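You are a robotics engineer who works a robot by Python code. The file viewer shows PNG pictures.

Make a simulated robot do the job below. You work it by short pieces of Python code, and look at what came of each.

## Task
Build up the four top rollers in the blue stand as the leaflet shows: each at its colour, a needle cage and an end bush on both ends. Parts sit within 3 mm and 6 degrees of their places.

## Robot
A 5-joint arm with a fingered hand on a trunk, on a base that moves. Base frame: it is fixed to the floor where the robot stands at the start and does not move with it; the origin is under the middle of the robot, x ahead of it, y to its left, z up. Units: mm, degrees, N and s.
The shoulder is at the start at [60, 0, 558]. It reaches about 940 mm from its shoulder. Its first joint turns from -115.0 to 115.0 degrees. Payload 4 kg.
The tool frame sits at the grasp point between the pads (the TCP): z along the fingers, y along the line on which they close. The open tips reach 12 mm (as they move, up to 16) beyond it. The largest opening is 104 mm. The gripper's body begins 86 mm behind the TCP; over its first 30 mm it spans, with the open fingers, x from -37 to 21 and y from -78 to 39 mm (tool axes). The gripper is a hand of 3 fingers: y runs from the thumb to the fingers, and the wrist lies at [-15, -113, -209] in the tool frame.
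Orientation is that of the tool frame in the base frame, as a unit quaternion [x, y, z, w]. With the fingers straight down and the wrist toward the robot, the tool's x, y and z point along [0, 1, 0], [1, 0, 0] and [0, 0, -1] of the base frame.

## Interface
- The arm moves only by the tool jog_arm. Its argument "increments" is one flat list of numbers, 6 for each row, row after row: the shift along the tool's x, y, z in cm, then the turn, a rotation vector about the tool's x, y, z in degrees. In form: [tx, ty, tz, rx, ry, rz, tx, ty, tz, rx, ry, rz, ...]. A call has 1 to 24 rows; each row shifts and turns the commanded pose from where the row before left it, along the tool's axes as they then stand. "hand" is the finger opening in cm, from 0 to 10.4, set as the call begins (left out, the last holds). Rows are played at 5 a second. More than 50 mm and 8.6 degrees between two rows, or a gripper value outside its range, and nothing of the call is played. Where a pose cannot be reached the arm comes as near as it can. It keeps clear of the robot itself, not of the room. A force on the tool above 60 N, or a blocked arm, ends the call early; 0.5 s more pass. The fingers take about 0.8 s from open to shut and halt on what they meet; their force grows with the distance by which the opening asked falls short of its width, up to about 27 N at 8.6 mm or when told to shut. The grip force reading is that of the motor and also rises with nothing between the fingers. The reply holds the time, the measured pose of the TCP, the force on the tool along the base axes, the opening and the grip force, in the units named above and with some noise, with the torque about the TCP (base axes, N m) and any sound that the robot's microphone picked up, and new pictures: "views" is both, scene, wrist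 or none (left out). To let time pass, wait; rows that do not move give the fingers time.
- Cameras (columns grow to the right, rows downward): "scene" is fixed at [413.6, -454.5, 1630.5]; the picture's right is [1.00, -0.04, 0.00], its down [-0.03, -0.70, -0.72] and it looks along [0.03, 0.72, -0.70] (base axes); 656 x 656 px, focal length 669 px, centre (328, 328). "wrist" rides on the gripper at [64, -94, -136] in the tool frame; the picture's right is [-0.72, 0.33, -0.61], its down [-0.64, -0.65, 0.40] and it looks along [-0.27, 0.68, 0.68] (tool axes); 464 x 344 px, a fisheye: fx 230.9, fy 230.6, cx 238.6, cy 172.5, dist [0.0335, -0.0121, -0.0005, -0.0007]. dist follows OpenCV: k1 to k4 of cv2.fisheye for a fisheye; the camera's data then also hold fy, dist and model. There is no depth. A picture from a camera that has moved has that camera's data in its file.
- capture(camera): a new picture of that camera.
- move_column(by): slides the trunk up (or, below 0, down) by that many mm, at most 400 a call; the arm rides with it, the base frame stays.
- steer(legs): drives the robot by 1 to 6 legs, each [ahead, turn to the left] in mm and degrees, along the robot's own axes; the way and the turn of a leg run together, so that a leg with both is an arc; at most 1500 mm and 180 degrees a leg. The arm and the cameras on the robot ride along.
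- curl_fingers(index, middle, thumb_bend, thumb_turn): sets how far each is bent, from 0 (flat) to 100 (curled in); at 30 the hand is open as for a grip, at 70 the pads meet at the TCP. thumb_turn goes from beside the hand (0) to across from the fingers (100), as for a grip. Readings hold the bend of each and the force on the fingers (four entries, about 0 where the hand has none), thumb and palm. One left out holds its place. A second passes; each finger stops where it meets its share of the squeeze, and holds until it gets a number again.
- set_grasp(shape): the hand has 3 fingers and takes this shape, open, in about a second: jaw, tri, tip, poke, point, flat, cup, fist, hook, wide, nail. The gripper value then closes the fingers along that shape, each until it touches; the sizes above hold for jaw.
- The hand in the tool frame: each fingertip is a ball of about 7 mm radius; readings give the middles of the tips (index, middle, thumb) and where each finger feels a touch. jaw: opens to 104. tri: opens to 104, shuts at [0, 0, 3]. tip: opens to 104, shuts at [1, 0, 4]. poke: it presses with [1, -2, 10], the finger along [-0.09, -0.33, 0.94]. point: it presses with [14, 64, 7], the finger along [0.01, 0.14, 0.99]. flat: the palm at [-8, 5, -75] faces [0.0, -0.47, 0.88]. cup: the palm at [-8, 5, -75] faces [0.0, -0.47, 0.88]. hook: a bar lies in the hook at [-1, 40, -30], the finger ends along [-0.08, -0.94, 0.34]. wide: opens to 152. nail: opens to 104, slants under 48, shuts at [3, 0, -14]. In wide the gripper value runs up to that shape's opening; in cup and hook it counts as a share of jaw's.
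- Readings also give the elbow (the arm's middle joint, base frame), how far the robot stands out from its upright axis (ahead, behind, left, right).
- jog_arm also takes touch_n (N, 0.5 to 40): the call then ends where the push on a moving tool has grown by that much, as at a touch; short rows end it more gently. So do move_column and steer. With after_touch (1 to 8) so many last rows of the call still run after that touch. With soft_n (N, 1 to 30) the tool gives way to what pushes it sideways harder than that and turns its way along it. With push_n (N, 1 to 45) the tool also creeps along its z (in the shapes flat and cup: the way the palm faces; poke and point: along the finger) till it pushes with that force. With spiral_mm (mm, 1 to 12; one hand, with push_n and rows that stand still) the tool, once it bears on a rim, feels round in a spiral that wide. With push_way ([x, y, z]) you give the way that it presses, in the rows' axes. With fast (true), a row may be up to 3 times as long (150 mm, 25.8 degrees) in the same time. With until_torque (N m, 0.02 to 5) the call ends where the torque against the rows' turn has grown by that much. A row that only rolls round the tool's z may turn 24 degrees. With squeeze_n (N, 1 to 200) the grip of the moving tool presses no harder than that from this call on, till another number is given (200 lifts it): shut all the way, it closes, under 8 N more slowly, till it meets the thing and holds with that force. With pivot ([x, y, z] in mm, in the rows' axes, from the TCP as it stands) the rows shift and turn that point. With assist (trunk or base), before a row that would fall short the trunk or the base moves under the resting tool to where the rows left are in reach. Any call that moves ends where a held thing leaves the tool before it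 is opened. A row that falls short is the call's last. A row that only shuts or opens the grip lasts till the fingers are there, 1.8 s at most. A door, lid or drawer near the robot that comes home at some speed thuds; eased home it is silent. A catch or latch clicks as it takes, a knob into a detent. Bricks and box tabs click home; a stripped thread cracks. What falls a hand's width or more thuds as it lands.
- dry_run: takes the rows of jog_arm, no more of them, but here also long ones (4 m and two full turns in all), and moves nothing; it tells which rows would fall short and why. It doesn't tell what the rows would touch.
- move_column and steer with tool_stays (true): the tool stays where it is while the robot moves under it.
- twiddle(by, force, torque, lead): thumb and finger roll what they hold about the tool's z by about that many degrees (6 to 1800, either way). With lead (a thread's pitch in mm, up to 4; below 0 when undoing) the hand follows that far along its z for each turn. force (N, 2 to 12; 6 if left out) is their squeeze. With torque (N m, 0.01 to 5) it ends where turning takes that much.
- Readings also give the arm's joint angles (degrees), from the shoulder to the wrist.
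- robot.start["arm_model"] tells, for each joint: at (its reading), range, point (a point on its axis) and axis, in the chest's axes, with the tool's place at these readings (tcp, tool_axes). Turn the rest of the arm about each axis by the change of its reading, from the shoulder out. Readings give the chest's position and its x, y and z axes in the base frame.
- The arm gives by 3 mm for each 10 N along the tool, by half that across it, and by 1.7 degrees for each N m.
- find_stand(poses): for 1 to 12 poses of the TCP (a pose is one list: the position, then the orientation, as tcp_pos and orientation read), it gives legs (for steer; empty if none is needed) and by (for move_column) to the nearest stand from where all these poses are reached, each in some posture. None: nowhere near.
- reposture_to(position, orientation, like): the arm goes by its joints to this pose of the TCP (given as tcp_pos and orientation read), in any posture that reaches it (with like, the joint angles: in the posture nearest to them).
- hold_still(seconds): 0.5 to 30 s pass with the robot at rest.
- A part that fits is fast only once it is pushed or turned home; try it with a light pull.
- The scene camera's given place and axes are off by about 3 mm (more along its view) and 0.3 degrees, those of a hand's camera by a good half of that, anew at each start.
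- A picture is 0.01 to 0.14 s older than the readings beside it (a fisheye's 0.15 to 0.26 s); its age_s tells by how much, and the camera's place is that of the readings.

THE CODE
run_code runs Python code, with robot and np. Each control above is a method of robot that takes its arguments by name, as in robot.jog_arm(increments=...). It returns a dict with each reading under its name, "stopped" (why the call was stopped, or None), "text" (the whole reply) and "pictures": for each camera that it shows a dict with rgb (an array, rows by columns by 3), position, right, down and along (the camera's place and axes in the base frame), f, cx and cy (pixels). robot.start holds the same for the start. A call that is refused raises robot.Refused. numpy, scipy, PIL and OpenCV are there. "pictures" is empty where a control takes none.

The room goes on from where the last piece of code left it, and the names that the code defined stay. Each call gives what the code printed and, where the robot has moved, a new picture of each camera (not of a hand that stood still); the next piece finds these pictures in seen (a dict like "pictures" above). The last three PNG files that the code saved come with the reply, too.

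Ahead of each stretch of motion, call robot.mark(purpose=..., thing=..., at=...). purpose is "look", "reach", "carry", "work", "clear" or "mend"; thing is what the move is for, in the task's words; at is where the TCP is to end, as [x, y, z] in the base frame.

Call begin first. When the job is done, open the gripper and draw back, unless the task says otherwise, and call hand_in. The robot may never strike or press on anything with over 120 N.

Request:
begin()

```text
The code runs in /workdir/runs/start0.
clock: 0.0
tcp_pos: [135.2, 281.1, 1211.3]
orientation: [0.16, 0.863, 0.478, 0.034]
force: [-0.4, -0.3, 0.7]
moment: [-0.01, 0.02, 0.04]
gripper_width: 103.7
finger_force: 0.0
shape: jaw
bend: [30.0, 30.0, 30.0, 97.0]
finger forces: [0.1, 0.1, 0.1, 0.1, 0.1, 0.0]
fingertips: [[6.4, 58.3, 3.9], [-11.5, 58.8, 3.6], [-0.4, -59.4, 1.7]]
joint angles: [-71.4, -17.8, 0.0, 43.6, 0.0, 60.0, 5.4]
elbow: [37.6, -64.4, 893.8]
trunk travel left (down, up): [-71.0, 919.0]
robot x, y, heading: [0.5, 2.0, -0.1]
stands out: [286.0, 286.0, 326.0, 326.0]
chest position: [0.3, -0.0, 558.5]
chest axes: [[1.0, 0.0, 0.0], [0.0, 1.0, -0.0001], [0.0, 0.0001, 1.0]]
at 0 s; pictures: scene, wrist
```

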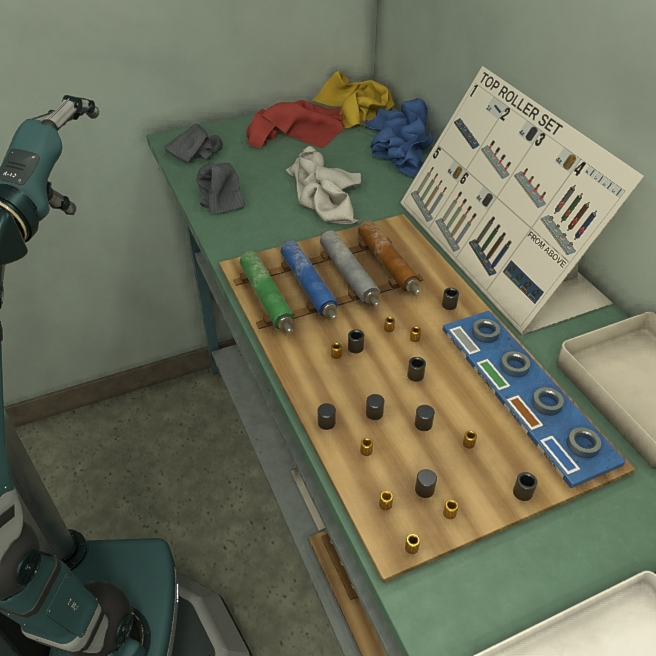

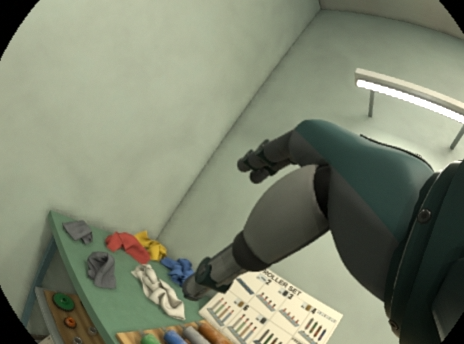

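```python
import numpy as np, cv2, json
from PIL import Image
s=robot.start
print(s.keys())
for k,v in s.items():
    if k not in('pictures','text'): print(k,v)
for c,p in s['pictures'].items():
    print(c,{k:v for k,v in p.items() if k!='rgb'})
im=s['pictures']['scene']['rgb']
def crop(im,x0,y0,x1,y1,sc,name):
    c=cv2.resize(im[y0:y1,x0:x1],None,fx=sc,fy=sc,interpolation=cv2.INTER_CUBIC)
    Image.fromarray(c).save(name)
crop(im,390,55,656,345,4,'a.png')
crop(im,210,200,650,600,2.5,'b.png')
```

```text
dict_keys(['stopped', 'text', 'clock', 'tcp_pos', 'orientation', 'force', 'moment', 'gripper_width', 'finger_force', 'shape', 'bend', 'finger forces', 'fingertips', 'joint angles', 'elbow', 'trunk travel left (down, up)', 'robot x, y, heading', 'stands out', 'chest position', 'chest axes', 'pictures', 'arm_model'])
stopped None
clock 0.0
tcp_pos [135.2, 281.1, 1211.3]
orientation [0.16, 0.863, 0.478, 0.034]
force [-0.4, -0.3, 0.7]
moment [-0.01, 0.02, 0.04]
gripper_width 103.7
finger_force 0.0
shape jaw
bend [30.0, 30.0, 30.0, 97.0]
finger forces [0.1, 0.1, 0.1, 0.1, 0.1, 0.0]
fingertips [[6.4, 58.3, 3.9], [-11.5, 58.8, 3.6], [-0.4, -59.4, 1.7]]
joint angles [-71.4, -17.8, 0.0, 43.6, 0.0, 60.0, 5.4]
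elbow [37.6, -64.4, 893.8]
trunk travel left (down, up) [-71.0, 919.0]
robot x, y, heading [0.5, 2.0, -0.1]
stands out [286.0, 286.0, 326.0, 326.0]
chest position [0.3, -0.0, 558.5]
chest axes [[1.0, 0.0, 0.0], [0.0, 1.0, -0.0001], [0.0, 0.0001, 1.0]]
arm_model {'at': [-71.38, -17.76, 0.0, 43.65, 0.0, 60.0, 5.35], 'range': [[-112.0, 112.0], [-18.0, 155.0], [0.0, 0.0], [2.0, 147.0], [0.0, 0.0], [-115.0, 115.0], [-172.0, 172.0]], 'point': [[60.0, 0.0, -99.9], [60.0, 0.0, 0.1], [50.1, -29.5, 97.0], [38.3, -64.5, 334.7], [43.4, -49.4, 453.1], [77.0, 50.4, 670.0], [99.3, 116.5, 675.1]], 'axis': [[0.0, 0.0001, -1.0], [-0.9477, 0.3193, 0.0], [0.0, 0.0, 0.0], [-0.9477, 0.3193, 0.0], [0.0, 0.0, 0.0], [-0.9477, 0.3193, 0.0], [0.3185, 0.9452, 0.0719]], 'slides': [False, False, False, False, False, False, False], 'tcp': [135.4, 281.0, 653.3], 'tool_axes': [[-0.9457, 0.3116, 0.0931], [0.2441, 0.4909, 0.8363], [0.2149, 0.8136, -0.5402]]}
scene {'position': array([ 413.6, -454.5, 1630.5]), 'right': array([ 0.9993, -0.0374,  0.    ]), 'down': array([-0.0261, -0.6956, -0.718 ]), 'along': array([ 0.0269,  0.7175, -0.6961]), 'f': 668.6, 'cx': 328.0, 'cy': 328.0, 'age_s': 0.059}
wrist {'position': array([  21.8,  143.3, 1212.4]), 'right': array([ 0.6277, -0.5629,  0.5378]), 'down': array([ 0.5341, -0.1912, -0.8235]), 'along': array([0.5663, 0.8041, 0.1806]), 'f': 230.9, 'cx': 238.6, 'cy': 172.5, 'fy': 230.6, 'dist': array([ 0.0335, -0.0121, -0.0005, -0.0007]), 'model': 'fisheye', 'age_s': 0.233}
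at 0 s; pictures: a.png, b.png
```

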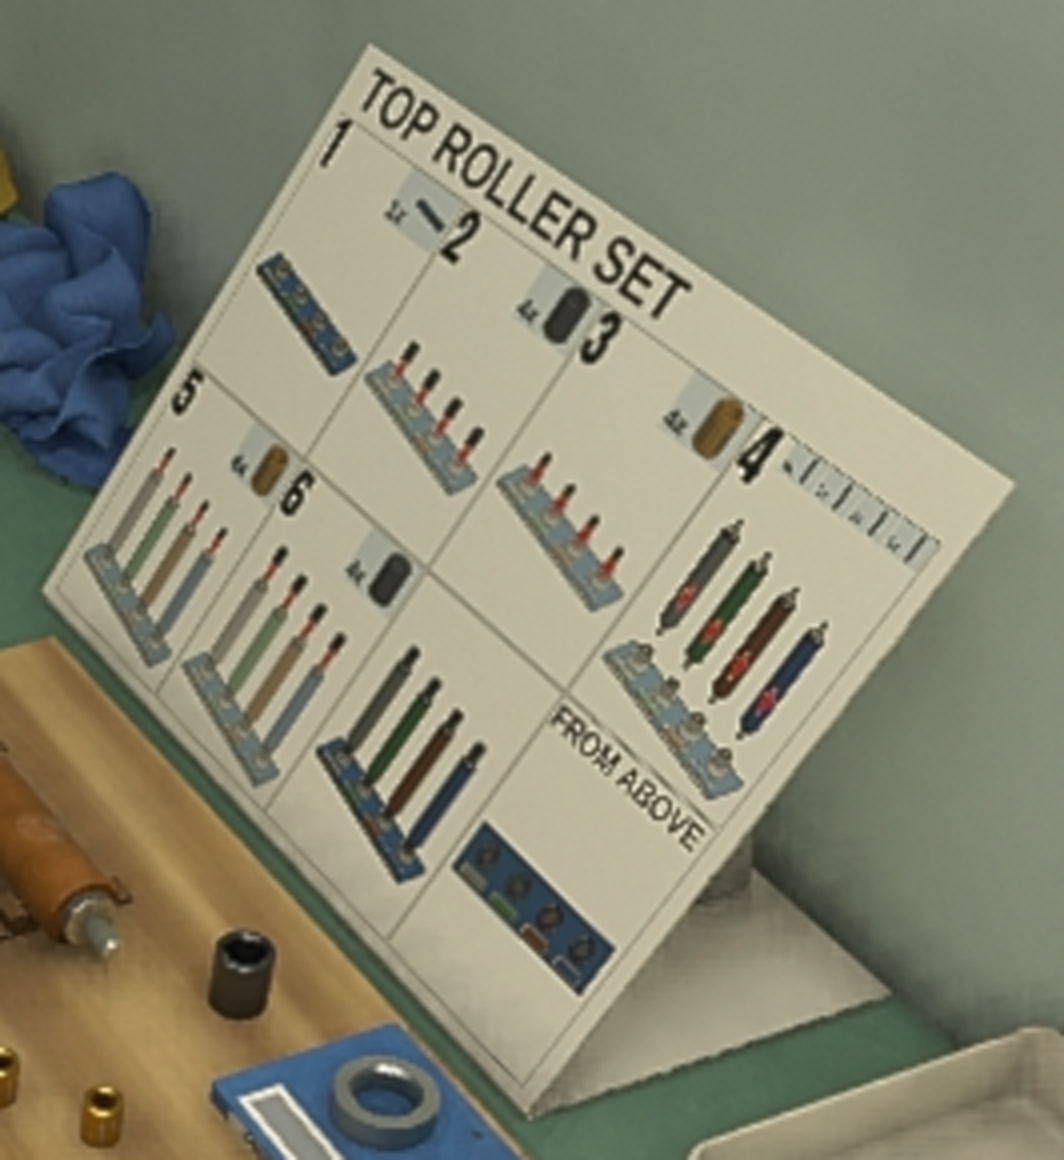

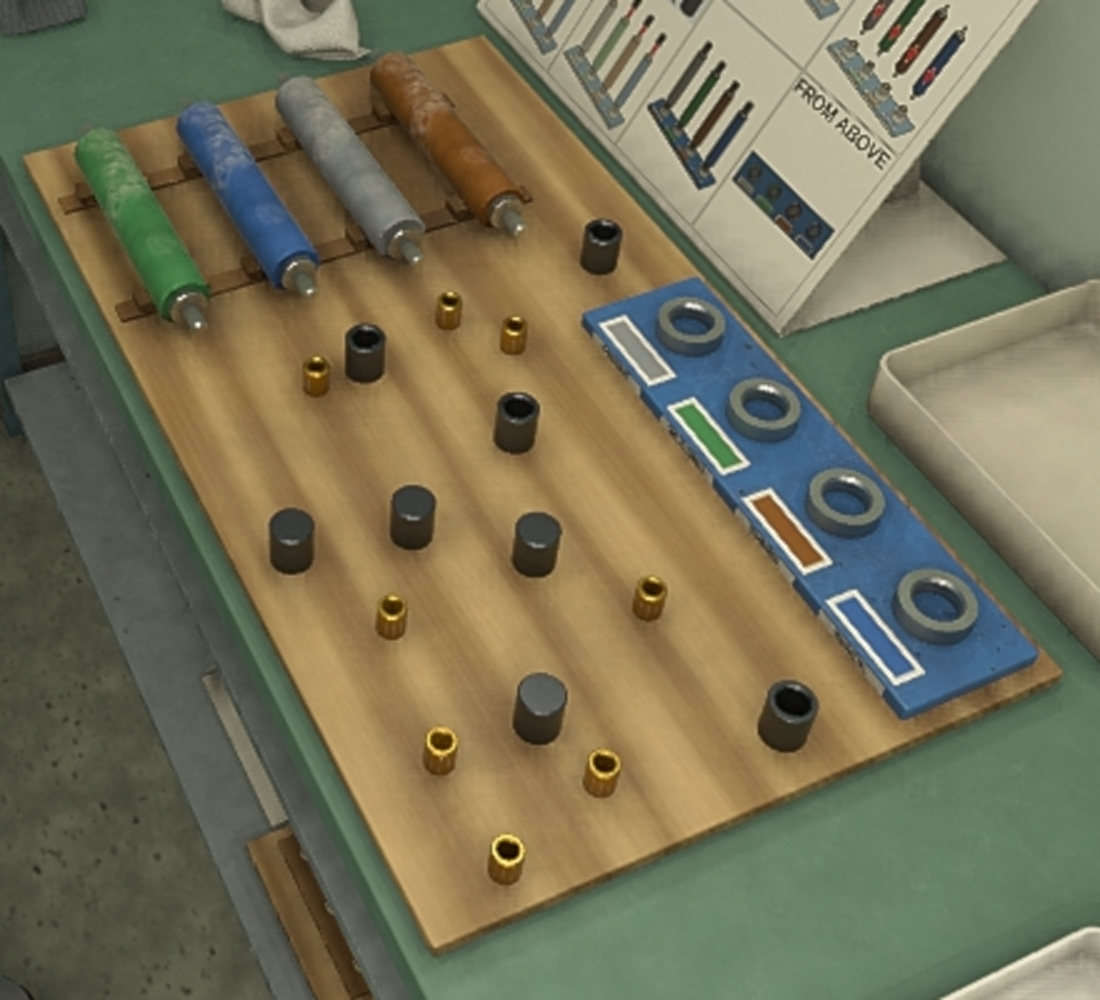

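```python
from scipy.spatial.transform import Rotation as Rot
def cap(cam,n=1):
    ps=[robot.capture(camera=cam)['pictures'][cam] for _ in range(n)]
    p=dict(ps[-1]); p['rgb']=np.mean([q['rgb'].astype(float) for q in ps],0).round().astype(np.uint8)
    p['f32']=np.mean([q['rgb'].astype(np.float32) for q in ps],0)
    for k in('position','right','down','along'): p[k]=np.mean([q[k] for q in ps],0)
    return p
S0=cap('scene',10); W0=cap('wrist',6)
src=np.float32([[482.3,66],[643.5,176],[522.5,333],[401,203]])
dst=np.float32([[0,0],[1400,0],[1400,1000],[0,1000]])
H=cv2.getPerspectiveTransform(src,dst)
Image.fromarray(cv2.warpPerspective(S0['rgb'],H,(1400,1000),flags=cv2.INTER_LANCZOS4)).save('a.png')
crop(W0['rgb'],30,190,360,344,4,'b.png')
crop(S0['rgb'],220,210,440,350,5,'c.png')
print(robot.capture(camera='scene')['text'])
```

```text
taken
at 0 s; pictures: a.png, b.png, c.png
```

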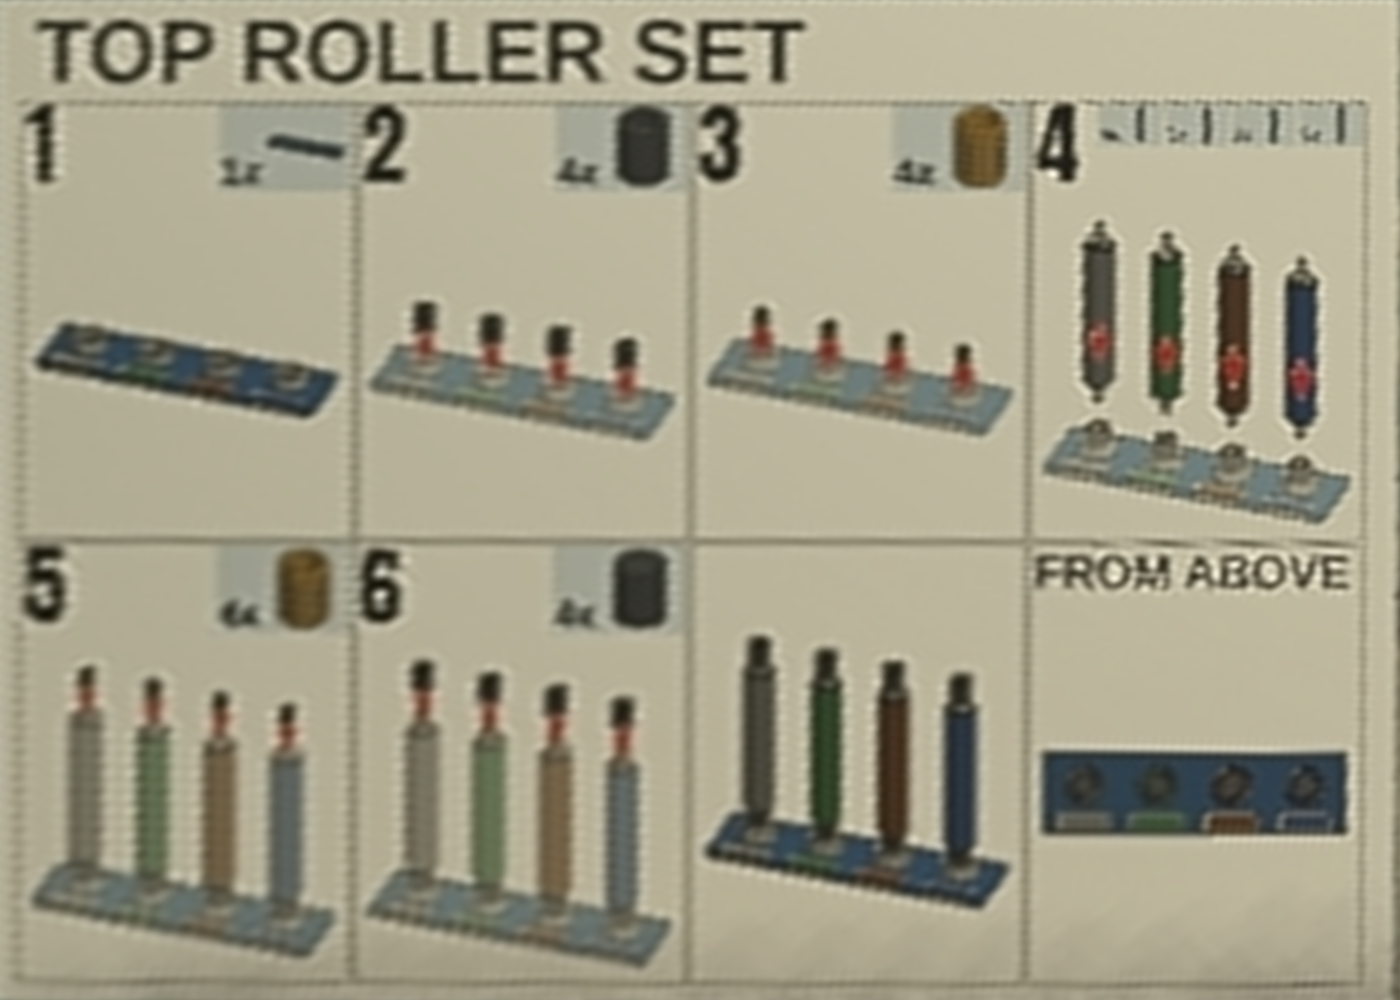

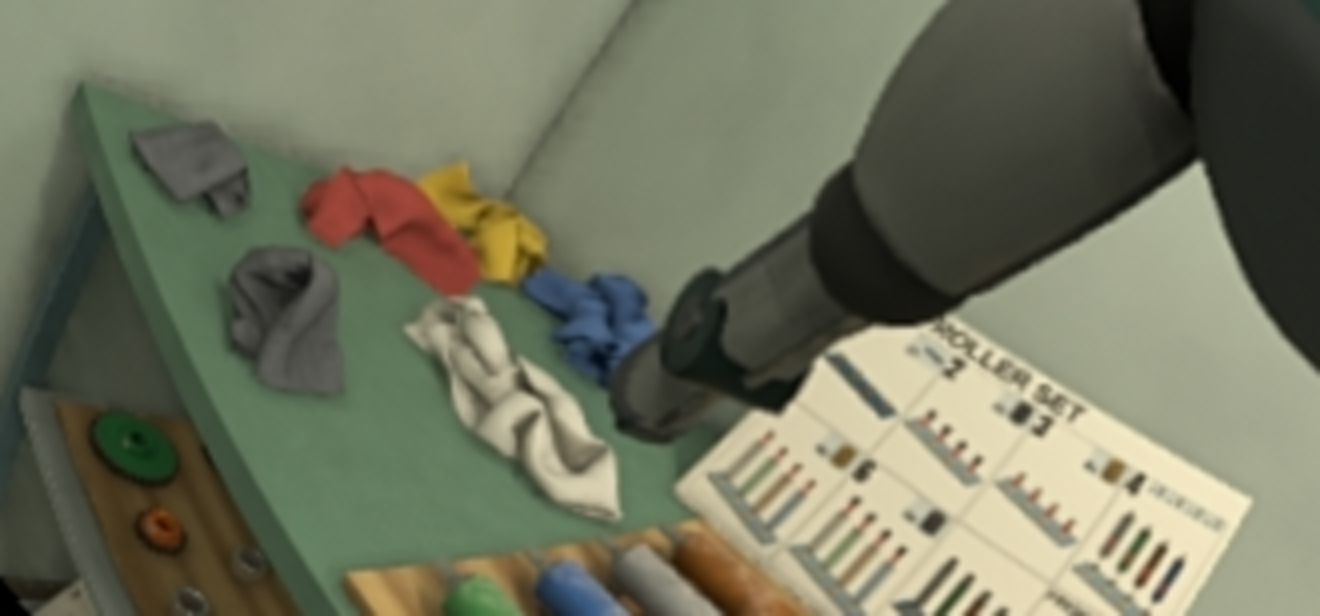

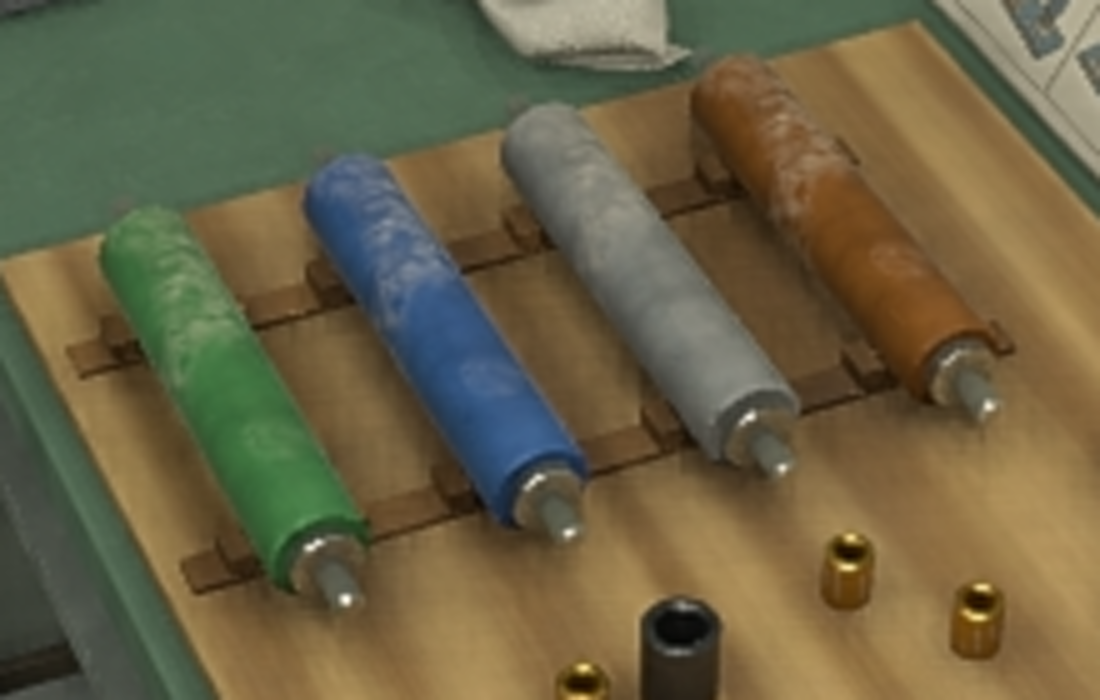

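```python
def Rcam(p): return np.array([p['right'],p['down'],p['along']],float)
def orth(R):
    u,_,vt=np.linalg.svd(R); return u@vt
def ray(p,u,v):
    if p.get('model')=='fisheye':
        x=(u-p['cx'])/p['f']; y=(v-p['cy'])/p['fy']; td=np.hypot(x,y); k=p['dist']; t=td
        for _ in range(20): t=td/(1+k[0]*t**2+k[1]*t**4+k[2]*t**6+k[3]*t**8)
        d=np.array([np.sin(t)*x/max(td,1e-9),np.sin(t)*y/max(td,1e-9),np.cos(t)])
    else:
        d=np.array([(u-p['cx'])/p['f'],(v-p['cy'])/p['f'],1.]); d/=np.linalg.norm(d)
    return np.array(p['position'],float), orth(Rcam(p)).T@d
def proj(p,X):
    X=np.asarray(X,float); c=(X-p['position'])@orth(Rcam(p)).T
    if p.get('model')=='fisheye':
        r=np.hypot(c[...,0],c[...,1]); t=np.arctan2(r,c[...,2]); k=p['dist']
        td=t*(1+k[0]*t**2+k[1]*t**4+k[2]*t**6+k[3]*t**8)
        return np.stack([p['cx']+p['f']*td*c[...,0]/r,p['cy']+p['fy']*td*c[...,1]/r],-1)
    return np.stack([p['cx']+p['f']*c[...,0]/c[...,2],p['cy']+p['f']*c[...,1]/c[...,2]],-1)
def tri(rs):
    A=np.zeros((3,3));b=np.zeros(3)
    for o,d in rs:
        M=np.eye(3)-np.outer(d,d);A+=M;b+=M@o
    X=np.linalg.solve(A,b)
    return X,[np.linalg.norm(np.cross(X-o,d)) for o,d in rs]
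def onz(p,u,v,z):
    o,d=ray(p,u,v); return o+d*(z-o[2])/d[2]
np.set_printoptions(precision=2,suppress=True,linewidth=160)
def c2p(x,y,x0,y0,sc): return x0+(x+.5)/sc-.5, y0+(y+.5)/sc-.5
pairs={'tablecorner':((146.5,135),c2p(82,82,30,190,4)),
'boardNL':(c2p(0,260,220,210,5),c2p(347,572,30,190,4)),
'boardFL':(c2p(917,22,220,210,5),c2p(700,520,30,190,4)),
'leafBL':((401,203),c2p(675,490,30,190,4)),
'leafTR':((643.5,176),c2p(1252,499,30,190,4)),
'rag':(c2p(690,52,220,210,5),c2p(620,518,30,190,4))}
for k,(a,b) in pairs.items(): print(k,*tri([ray(S0,*a),ray(W0,*b)]))
crop(S0['rgb'],430,270,645,510,4.5,'a.png')
crop(S0['rgb'],305,305,545,590,4,'b.png')
```

```text
tablecorner [  35.02 1029.59  848.92] [np.float64(0.20355331998593892), np.float64(0.20355331998620999)]
boardNL [250.17 521.86 860.15] [np.float64(0.607156568467801), np.float64(0.6071565684679412)]
boardFL [606.47 663.85 858.53] [np.float64(0.6356378178173484), np.float64(0.6356378178171074)]
leafBL [608.17 710.5  854.37] [np.float64(0.06962267420694156), np.float64(0.06962267420661798)]
leafTR [ 901.66  376.42 1115.69] [np.float64(1.0672530385926193), np.float64(1.0672530385928902)]
rag [514.26 651.6  854.21] [np.float64(1.24573957560381), np.float64(1.245739575603757)]
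at 0 s; pictures: a.png, b.png
```

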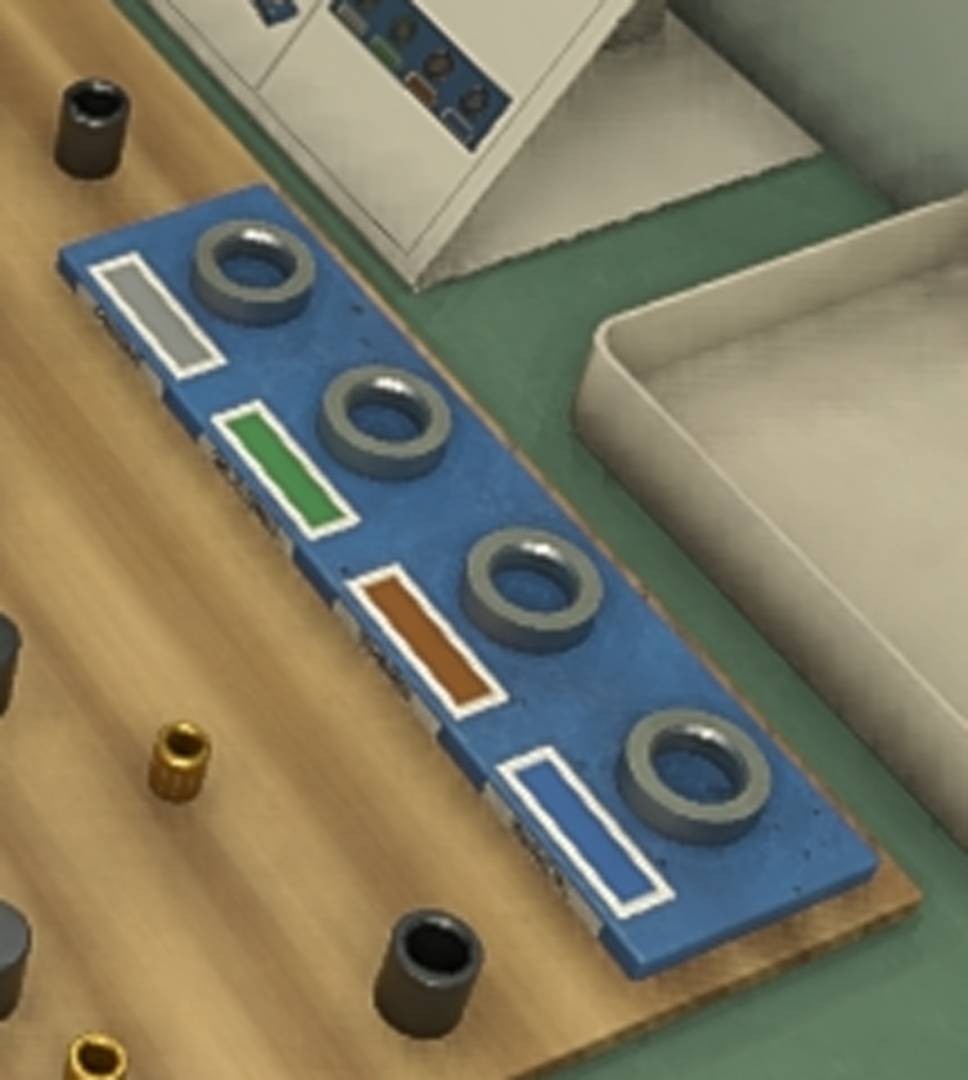

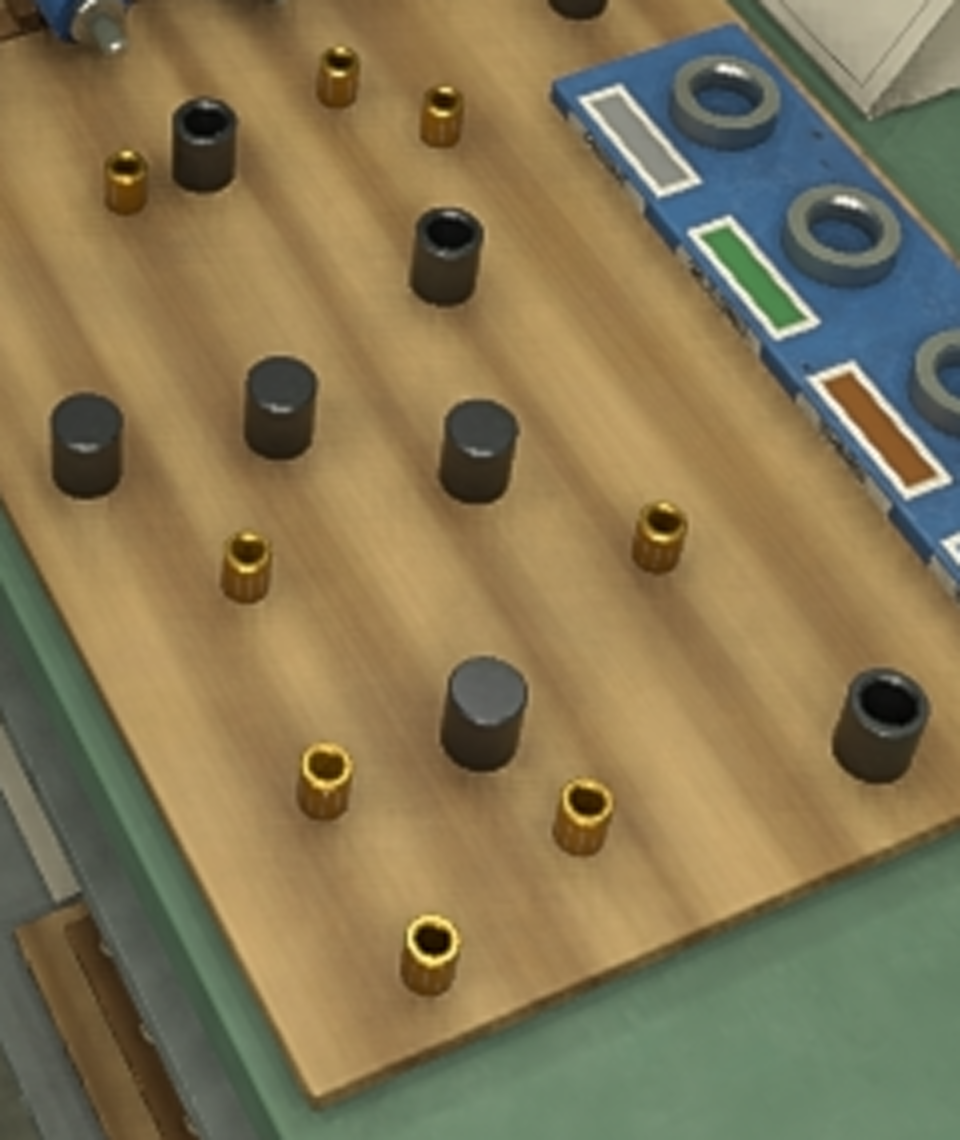

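```python
ZB=858.
B=lambda x,y:c2p(x,y,305,305,4); A=lambda x,y:c2p(x,y,430,270,4.5); C=lambda x,y:c2p(x,y,220,210,5)
tops={'bo1':A(96,101),'bo2':B(205,120),'bo3':B(449,231),'bo4':B(888,699),
'bc1':B(87,419),'bc2':B(281,381),'bc3':B(481,426),'bc4':B(487,687),
'c1':B(339,59),'c2':B(443,99),'c3':B(126,165),'c4':B(247,548),'c5':B(662,519),'c6':B(326,764),'c7':B(587,799),'c8':B(433,937)}
for k,v in tops.items(): print(k,onz(S0,*v,ZB+(27 if k[0]=='b' else 20)))
rings=[A(253,262),A(385,412),A(534,578),A(696,765)]
for r in rings: print(onz(S0,*r,ZB+20))
for nm,v in dict(NL=C(0,260),FL=C(917,22),NR=B(318,1100),FR=A(921,900)).items(): print(nm,onz(S0,*v,ZB))
for nm,v in dict(a=A(58,250),b=A(265,184),c=A(877,858),d=A(636,968)).items(): print(nm,onz(S0,*v,ZB+10))
for nm,v in dict(g=(C(346,600),C(122,205)),b=(C(568,533),C(322,152)),gr=(C(782,466),C(517,100)),br=(C(988,408),C(705,55))).items(): print(nm,onz(S0,*v[0],ZB+22),onz(S0,*v[1],ZB+22))
print('leaf',onz(S0,522.5,333,850),onz(S0,401,203,850))
def topview(p,z,x0,x1,y0,y1,sc):
    # picture: up = +x, left = +y
    xs=np.arange(x1,x0,-1/sc); ys=np.arange(y1,y0,-1/sc)
    X,Y=np.meshgrid(xs,ys,indexing='ij'); uv=proj(p,np.stack([X,Y,np.full_like(X,z)],-1)).astype(np.float32)
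    return cv2.remap(p['rgb'],uv[...,0],uv[...,1],cv2.INTER_CUBIC)
t=topview(S0,ZB,100,1000,-400,900,1).copy()
for x in range(100,1000,100): cv2.line(t,(0,1000-x),(1300,1000-x),(255,255,255),1); cv2.putText(t,str(x),(2,1000-x-3),0,.5,(255,255,0))
for y in range(-400,900,100): cv2.line(t,(900-y,0),(900-y,900),(255,255,255),1); cv2.putText(t,str(y),(900-y+2,14),0,.5,(255,255,0))
Image.fromarray(t).save('a.png')
```

```text
bo1 [654.02 393.63 885.  ]
bo2 [485.99 297.19 885.  ]
bo3 [574.67 233.79 885.  ]
bo4 [689.57  22.05 885.  ]
bc1 [433.84 147.74 885.  ]
bc2 [504.36 162.6  885.  ]
bc3 [573.48 139.34 885.  ]
bc4 [560.12  31.46 885.  ]
c1 [543.92 337.66 878.  ]
c2 [583.42 312.67 878.  ]
c3 [453.92 280.28 878.  ]
c4 [487.    94.74 878.  ]
c5 [631.98 101.63 878.  ]
c6 [505.69   9.18 878.  ]
c7 [587.3   -6.58 878.  ]
c8 [532.29 -52.09 878.  ]
[697.76 311.97 878.  ]
[727.61 237.12 878.  ]
[758.36 162.34 878.  ]
[787.63  86.88 878.  ]
NL [249.7  525.55 858.  ]
FL [606.73 665.73 858.  ]
NR [494.31 -92.7  858.  ]
FR [849.99  49.18 858.  ]
a [631.58 331.08 868.  ]
b [714.7  363.63 868.  ]
c [836.53  57.93 868.  ]
d [752.23  22.58 868.  ]
g [379.42 317.74 880.  ] [296.48 528.33 880.  ]
b [452.15 346.58 880.  ] [369.37 557.89 880.  ]
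gr [525.33 376.76 880.  ] [443.14 588.01 880.  ]
br [598.36 403.69 880.  ] [516.71 614.74 880.  ]
leaf [766.76 325.93 850.  ] [609.28 717.18 850.  ]
at 0 s; pictures: a.png
```

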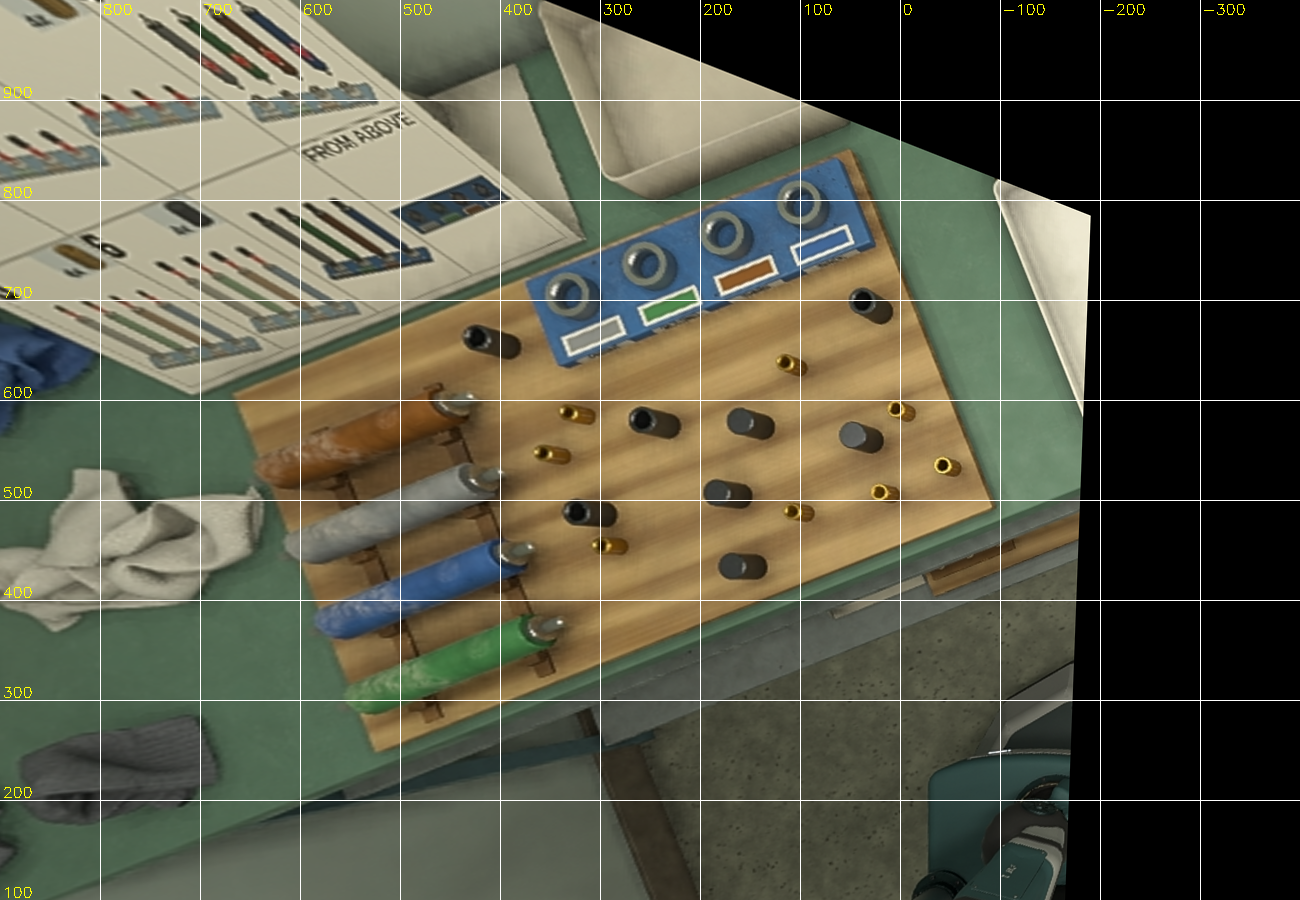

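```python
AM=robot.start['arm_model']
TA=orth(np.array(AM['tool_axes']).T)
Wt=TA.T@(np.array(AM['point'][5])-np.array(AM['tcp'])); At=TA.T@np.array(AM['axis'][6]); At/=np.linalg.norm(At)
print(Wt,At)
J1=np.array([60.3,0.])
def Rz(a): return Rot.from_rotvec([0,0,a]).as_matrix()
def fixyaw(R,p,piv=np.zeros(3)):
    """turn R about the vertical so that the 5-joint arm can hold tool point piv at p"""
    for _ in range(40):
        w=p+R@(Wt-piv); a=R@At
        e=np.arctan2(w[1]-J1[1],w[0]-J1[0])-np.arctan2(a[1],a[0]); e=(e+np.pi)%(2*np.pi)-np.pi
        R=Rz(e*0.6)@R
    return R
RD=np.array([[0,1,0],[1,0,0],[0,0,-1.]]).T
def down(p): return fixyaw(RD,np.asarray(p,float))
def fk(q):
    T=np.eye(4); 
    for i in (0,1,3,5,6):
        ax=np.array(AM['axis'][i]); ax=ax/np.linalg.norm(ax); pt=np.array(AM['point'][i])
        M=np.eye(4); M[:3,:3]=Rot.from_rotvec(ax*np.radians(q[i]-AM['at'][i])).as_matrix(); M[:3,3]=pt-M[:3,:3]@pt; T=T@M
    return T[:3,:3]@np.array(AM['tcp'])+T[:3,3], T[:3,:3]@TA
from scipy.optimize import least_squares
def ik(p,R,h,q0=(-20,40,70,40,0)):
    def f(x):
        P,Q=fk([x[0],x[1],0,x[2],0,x[3],x[4]])
        return np.r_[P+[0.3,0,h]-p,200*Rot.from_matrix(Q.T@R).as_rotvec()]
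    r=least_squares(f,q0); return r.x,np.linalg.norm(r.fun)
for h in (958,1100):
  for p in ([654,394,885],[788,87,895],[434,148,885],[788,87,1140],[698,312,1140]):
    print(h,p,*ik(np.array(p,float),down(p),h))
LOG=[]; last=robot.start
def pose(r=None):
    r=r or last; return np.array(r['tcp_pos'],float),Rot.from_quat(r['orientation']).as_matrix()
def rows_from(poses,p0,R0):
    out=[]
    for p,R in poses:
        out.append(np.r_[R0.T@(p-p0)/10,np.degrees(Rot.from_matrix(R0.T@R).as_rotvec())]); p0,R0=p,R
    return np.array(out)
def show(r):
    print('t',r['clock'],'p',r['tcp_pos'],'F',r['force'],'M',r['moment'],'w',r['gripper_width'],r['finger_force'],'ff',r.get('finger forces'),'stop',r['stopped'])
def do(name,**kw):
    global last
    r=getattr(robot,name)(**kw); last=r; LOG.append((name,kw,{k:v for k,v in r.items() if k!='pictures'})); show(r); return r
print(robot.dry_run(increments=[0,0,1,0,0,0])['text'])
# where is the lamp
for uv in ((358,78),(463,115),(371,115)): print(ray(W0,*uv))
```

```text
[ -15.07 -113.48 -209.19] [0.  0.6 0.8]
958 [654, 394, 885] [-32.36  41.88  69.03  32.09  -0.  ] 0.006284509929557054
958 [788, 87, 895] [-5.64 45.61 60.85 36.54 -0.  ] 0.008722161719756552
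958 [434, 148, 885] [-19.46  -6.82 137.99  11.84  -0.  ] 0.011930381747022116
958 [788, 87, 1140] [-5.63 51.42 12.27 74.47  0.29] 22.112866757372327
958 [698, 312, 1140] [-24.85  50.43  12.27  78.18   0.13] 9.715588385549271
1100 [654, 394, 885] [-32.36  52.65  74.09  16.27  -0.  ] 0.005088180745613043
1100 [788, 87, 895] [-5.64 55.22 67.25 20.54 -0.  ] 0.007223263836996901
1100 [434, 148, 885] [-19.46  16.53 143.55 -17.08  -0.  ] 0.009545605946921637
1100 [788, 87, 1140] [-5.64 44.42 46.31 52.28 -0.  ] 0.009809387035317129
1100 [698, 312, 1140] [-24.86  38.34  56.7   47.97  -0.  ] 0.008410029591635637
every row is in reach
fingertips at the last pose, as now bent (base frame): [[147.0, 322.0, 1254.0], [163.0, 318.0, 1252.0], [124.0, 262.0, 1156.0]]
(array([  21.8,  143.3, 1212.4]), array([0.55, 0.44, 0.71]))
(array([  21.8,  143.3, 1212.4]), array([0.71, 0.03, 0.7 ]))
(array([  21.8,  143.3, 1212.4]), array([0.67, 0.4 , 0.62]))
at 0 s; pictures: scene, wrist
```

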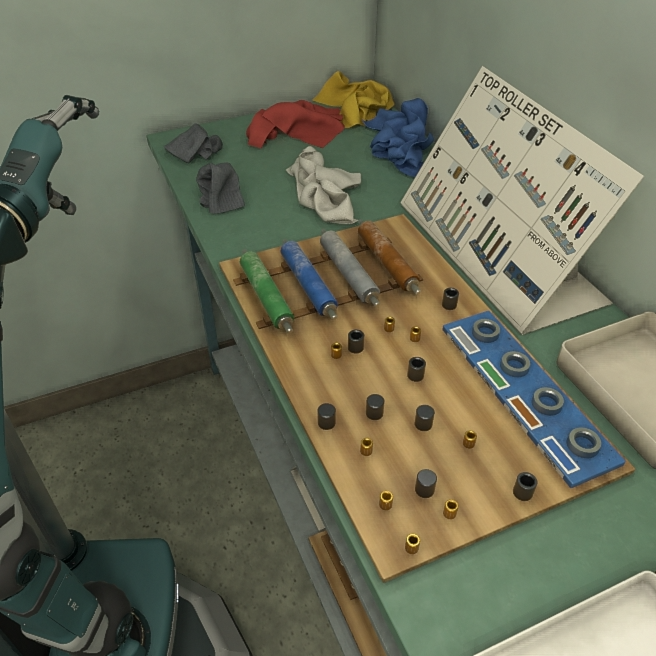

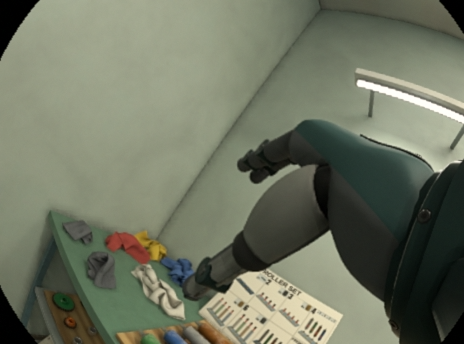

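```python
robot.mark(purpose='reach',thing='lower end bush for the grey place',at=[654,394,883])
r=do('move_column',by=400); print(r['text'])
def ease(n):
    t=np.arange(1,n+1)/n; return 0.5*(t*t*(3-2*t))+0.5*t
def bez(P,t):
    P=[np.asarray(x,float) for x in P]
    while len(P)>1: P=[(1-t)*a+t*b for a,b in zip(P[:-1],P[1:])]
    return P[0]
def path(ctrl,R1,step=40,astep=7,p0=None,R0=None,rot=(0,1),nmin=2):
    """Bezier from the present pose through control points; the tool turns on the way"""
    if p0 is None: p0,R0=pose()
    P=[p0]+list(ctrl); ts=np.linspace(0,1,201); pts=np.array([bez(P,t) for t in ts])
    s=np.r_[0,np.cumsum(np.linalg.norm(np.diff(pts,axis=0),axis=1))]; L=s[-1]
    rv=Rot.from_matrix(R0.T@R1).as_rotvec()
    for n in range(nmin,80):
        out=[]
        for e in ease(n):
            p=bez(P,np.interp(e*L,s,ts)); f=np.clip((e-rot[0])/(rot[1]-rot[0]),0,1)
            out.append((p,fixyaw(R0@Rot.from_rotvec(rv*f).as_matrix(),p)))
        rw=rows_from(out,p0,R0)
        if np.linalg.norm(rw[:,:3],axis=1).max()*10<=step and np.linalg.norm(rw[:,3:],axis=1).max()<=astep: return out
def flat(rw): return [float(round(x,4)) for x in np.ravel(rw)]
T=np.array([570,340,1130.])
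ps=path([[330,330,1500],T],down(T),step=45)
print(len(ps)); q=(-71,-17,44,60,5)
for p,R in ps: q,e=ik(p,R,958.5,q); print(p,q,round(e,2))
print(robot.dry_run(increments=flat(rows_from(ps,*pose())))['text'])
```

```text
t 5.4 p [135.8, 281.4, 1611.7] F [-0.3, 0.1, 0.9] M [-0.02, -0.04, -0.01] w 103.7 0.0 ff [0.0, 0.0, 0.0, 0.0, 0.0, 0.0] stop None
clock: 5.4
tcp_pos: [135.8, 281.4, 1611.7]
orientation: [0.16, 0.863, 0.478, 0.034]
force: [-0.3, 0.1, 0.9]
moment: [-0.02, -0.04, -0.01]
gripper_width: 103.7
finger_force: 0.0
shape: jaw
bend: [30.0, 30.0, 30.0, 97.0]
finger forces: [0.0, 0.0, 0.0, 0.0, 0.0, 0.0]
fingertips: [[6.4, 58.3, 3.9], [-11.5, 58.8, 3.6], [-0.4, -59.4, 1.7]]
joint angles: [-71.4, -17.8, 0.0, 43.8, 0.0, 59.9, 5.3]
elbow: [37.0, -64.9, 1291.2]
trunk travel left (down, up): [-471.0, 519.0]
robot x, y, heading: [0.5, 2.0, -0.1]
stands out: [286.0, 286.0, 326.0, 326.0]
chest position: [-0.8, 0.8, 957.1]
chest axes: [[1.0, 0.0, 0.0], [0.0, 1.0, -0.0001], [0.0, 0.0001, 1.0]]
Traceback (most recent call last):
  File "code6", line 26, in <module>
    print(len(ps)); q=(-71,-17,44,60,5)
          ~~~^^^^
TypeError: object of type 'NoneType' has no len()
at 5 s; pictures: scene, wrist
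```

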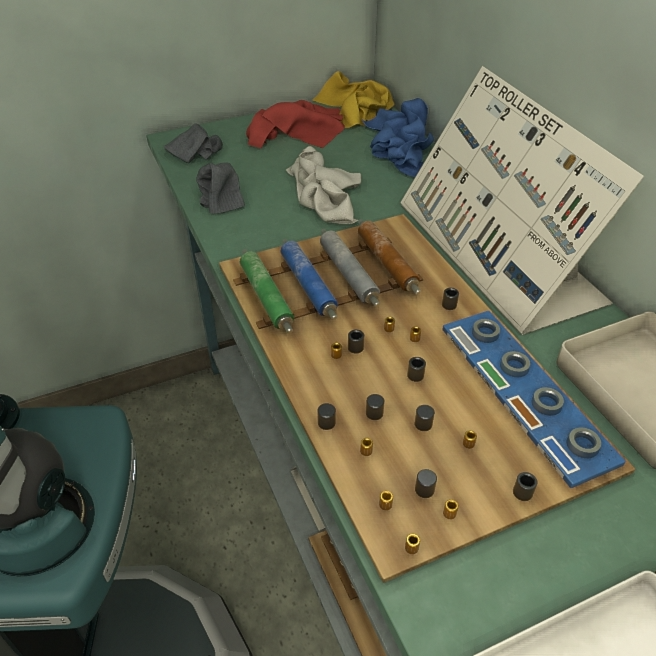

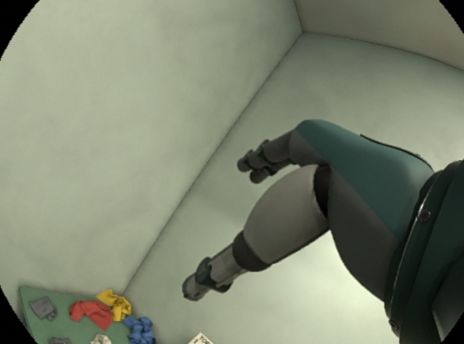

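```python
def fixyaw(R,p,piv=np.zeros(3)):
    a=R@At; psi=np.arctan2(a[1],a[0]); dl=(R@(Wt-piv))@np.array([-np.sin(psi),np.cos(psi),0])
    d=np.asarray(p,float)[:2]-J1
    return Rz(np.arctan2(d[1],d[0])+np.arcsin(dl/np.linalg.norm(d))-psi)@R
ps=path([[330,330,1500],T],down(T),step=45)
print(len(ps)); q=(-71,-17,44,60,5)
for p,R in ps: q,e=ik(p,R,958.5,q); print(p,q,round(e,2))
print(robot.dry_run(increments=flat(rows_from(ps,*pose())))['text'])
```

```text
19
[ 152.52  285.49 1601.66] [-68.55 -17.59  44.97  60.26   5.84] 0.01
[ 172.89  290.24 1588.3 ] [-65.33 -17.48  46.89  60.36   6.33] 0.01
[ 196.18  295.34 1571.56] [-61.92 -17.33  49.33  60.31   6.84] 0.01
[ 221.7   300.57 1551.51] [-58.5  -17.08  52.16  60.09   7.34] 0.01
[ 248.79  305.71 1528.32] [-55.2  -16.64  55.22  59.75   7.79] 0.01
[ 276.9   310.62 1502.3 ] [-52.1  -15.92  58.33  59.32   8.17] 0.01
[ 305.53  315.19 1473.83] [-49.24 -14.85  61.33  58.84   8.45] 0.01
[ 334.24  319.36 1443.37] [-46.63 -13.38  64.07  58.35   8.61] 0.01
[ 362.66  323.11 1411.41] [-44.29 -11.49  66.45  57.88   8.62] 0.01
[ 390.45  326.41 1378.48] [-42.2   -9.18  68.37  57.46   8.46] 0.01
[ 417.34  329.27 1345.12] [-40.34  -6.45  69.77  57.13   8.13] 0.01
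[ 443.03  331.72 1311.9 ] [-38.7   -3.36  70.59  56.92   7.61] 0.01
[ 467.29  333.79 1279.38] [-37.27   0.01  70.85  56.84   6.9 ] 0.01
[ 489.89  335.5  1248.1 ] [-36.03   3.57  70.56  56.91   5.99] 0.01
[ 510.59  336.89 1218.64] [-34.97   7.21  69.78  57.14   4.92] 0.01
[ 529.18  338.   1191.55] [-34.07  10.81  68.61  57.5    3.72] 0.01
[ 545.43  338.87 1167.39] [-33.34  14.21  67.18  57.96   2.43] 0.01
[ 559.11  339.53 1146.69] [-32.75  17.27  65.65  58.48   1.16] 0.01
[ 570.  340. 1130.] [-32.3   19.84  64.2   58.97  -0.  ] 0.01
every row is in reach
fingertips at the last pose, as now bent (base frame): [[616.0, 374.0, 1128.0], [626.0, 360.0, 1127.0], [520.0, 307.0, 1129.0]]
at 5 s; pictures: scene, wrist
```

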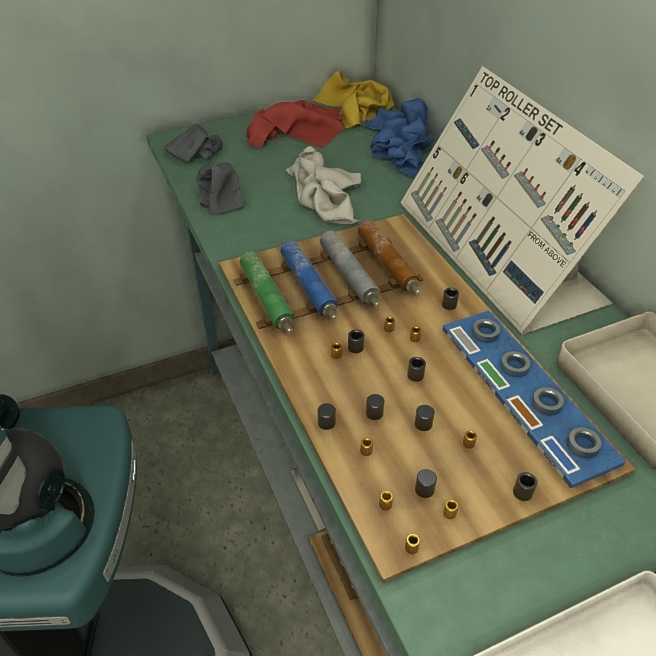

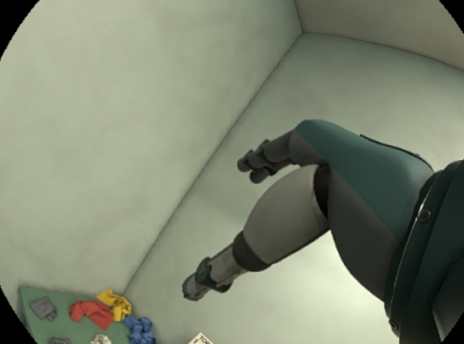

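```python
def run(ps,**kw):
    rw=rows_from(ps,*pose()); r=do('jog_arm',increments=flat(rw),**kw)
    p,R=pose(); print('  err',p-ps[-1][0],np.degrees(Rot.from_matrix(R@ps[-1][1].T).as_rotvec()))
    if 'short' in r['text']: print(r['text'])
    return r
T=np.array([590,355,1060.])
ps=path([[330,330,1500],T],down(T),step=45)
r=run(ps,hand=4.4); print(r['text'])
V={}  # stored views
V['S0']=S0
def snap(name,nw=4,ns=4):
    V['w'+name]=cap('wrist',nw); V['s'+name]=cap('scene',ns)
    V['w'+name]['pose']=V['s'+name]['pose']=pose(); V['w'+name]['tips']=np.array(last['fingertips'])
    return V['w'+name],V['s'+name]
w,s_=snap('1'); crop(w['rgb'],0,0,464,344,3,'a.png'); print({k:v for k,v in w.items() if k not in('rgb','f32')})
```

```text
t 10.2 p [592.0, 353.9, 1058.8] F [-0.1, 0.2, -0.1] M [0.0, -0.01, 0.0] w 44.3 0.0 ff [0.1, 0.0, 0.1, 0.0, 0.1, 0.0] stop None
  err [ 2.  -1.1 -1.2] [-0.21 -0.15 -0.12]
clock: 10.2
tcp_pos: [592.0, 353.9, 1058.8]
orientation: [0.482, 0.876, -0.001, 0.002]
force: [-0.1, 0.2, -0.1]
moment: [0.0, -0.01, 0.0]
gripper_width: 44.3
finger_force: 0.0
shape: jaw
bend: [53.0, 53.0, 53.0, 100.0]
finger forces: [0.1, 0.0, 0.1, 0.0, 0.1, 0.0]
fingertips: [[5.7, 29.4, 4.1], [-10.9, 29.2, 3.7], [-0.6, -30.0, 2.7]]
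joint angles: [-32.2, 23.2, 0.0, 70.7, 0.0, 49.2, -0.2]
elbow: [203.0, 86.4, 1255.7]
joints allow a turn about the tool's z of: [0.0, 0.0]
trunk travel left (down, up): [-471.0, 519.0]
robot x, y, heading: [0.5, 2.0, -0.1]
stands out: [656.0, 286.0, 395.0, 326.0]
chest position: [-0.9, 0.8, 957.2]
chest axes: [[1.0, 0.0, 0.0001], [0.0, 1.0, -0.0001], [-0.0001, 0.0001, 1.0]]
{'position': array([ 478.3,  355.2, 1196.1]), 'right': array([ 0.66, -0.43,  0.62]), 'down': array([-0.21, -0.89, -0.4 ]), 'along': array([ 0.72,  0.14, -0.68]), 'f': 230.9, 'cx': 238.6, 'cy': 172.5, 'fy': 230.6, 'dist': array([ 0.03, -0.01, -0.  , -0.  ]), 'model': 'fisheye', 'age_s': 0.217, 'pose': (array([ 592. ,  353.9, 1058.8]), array([[-0.54,  0.84,  0.  ],
       [ 0.84,  0.54, -0.  ],
       [-0.  ,  0.  , -1.  ]])), 'tips': array([[  5.7,  29.4,   4.1],
       [-10.9,  29.2,   3.7],
       [ -0.6, -30. ,   2.7]])}
at 10 s; pictures: scene, wrist, a.png
```

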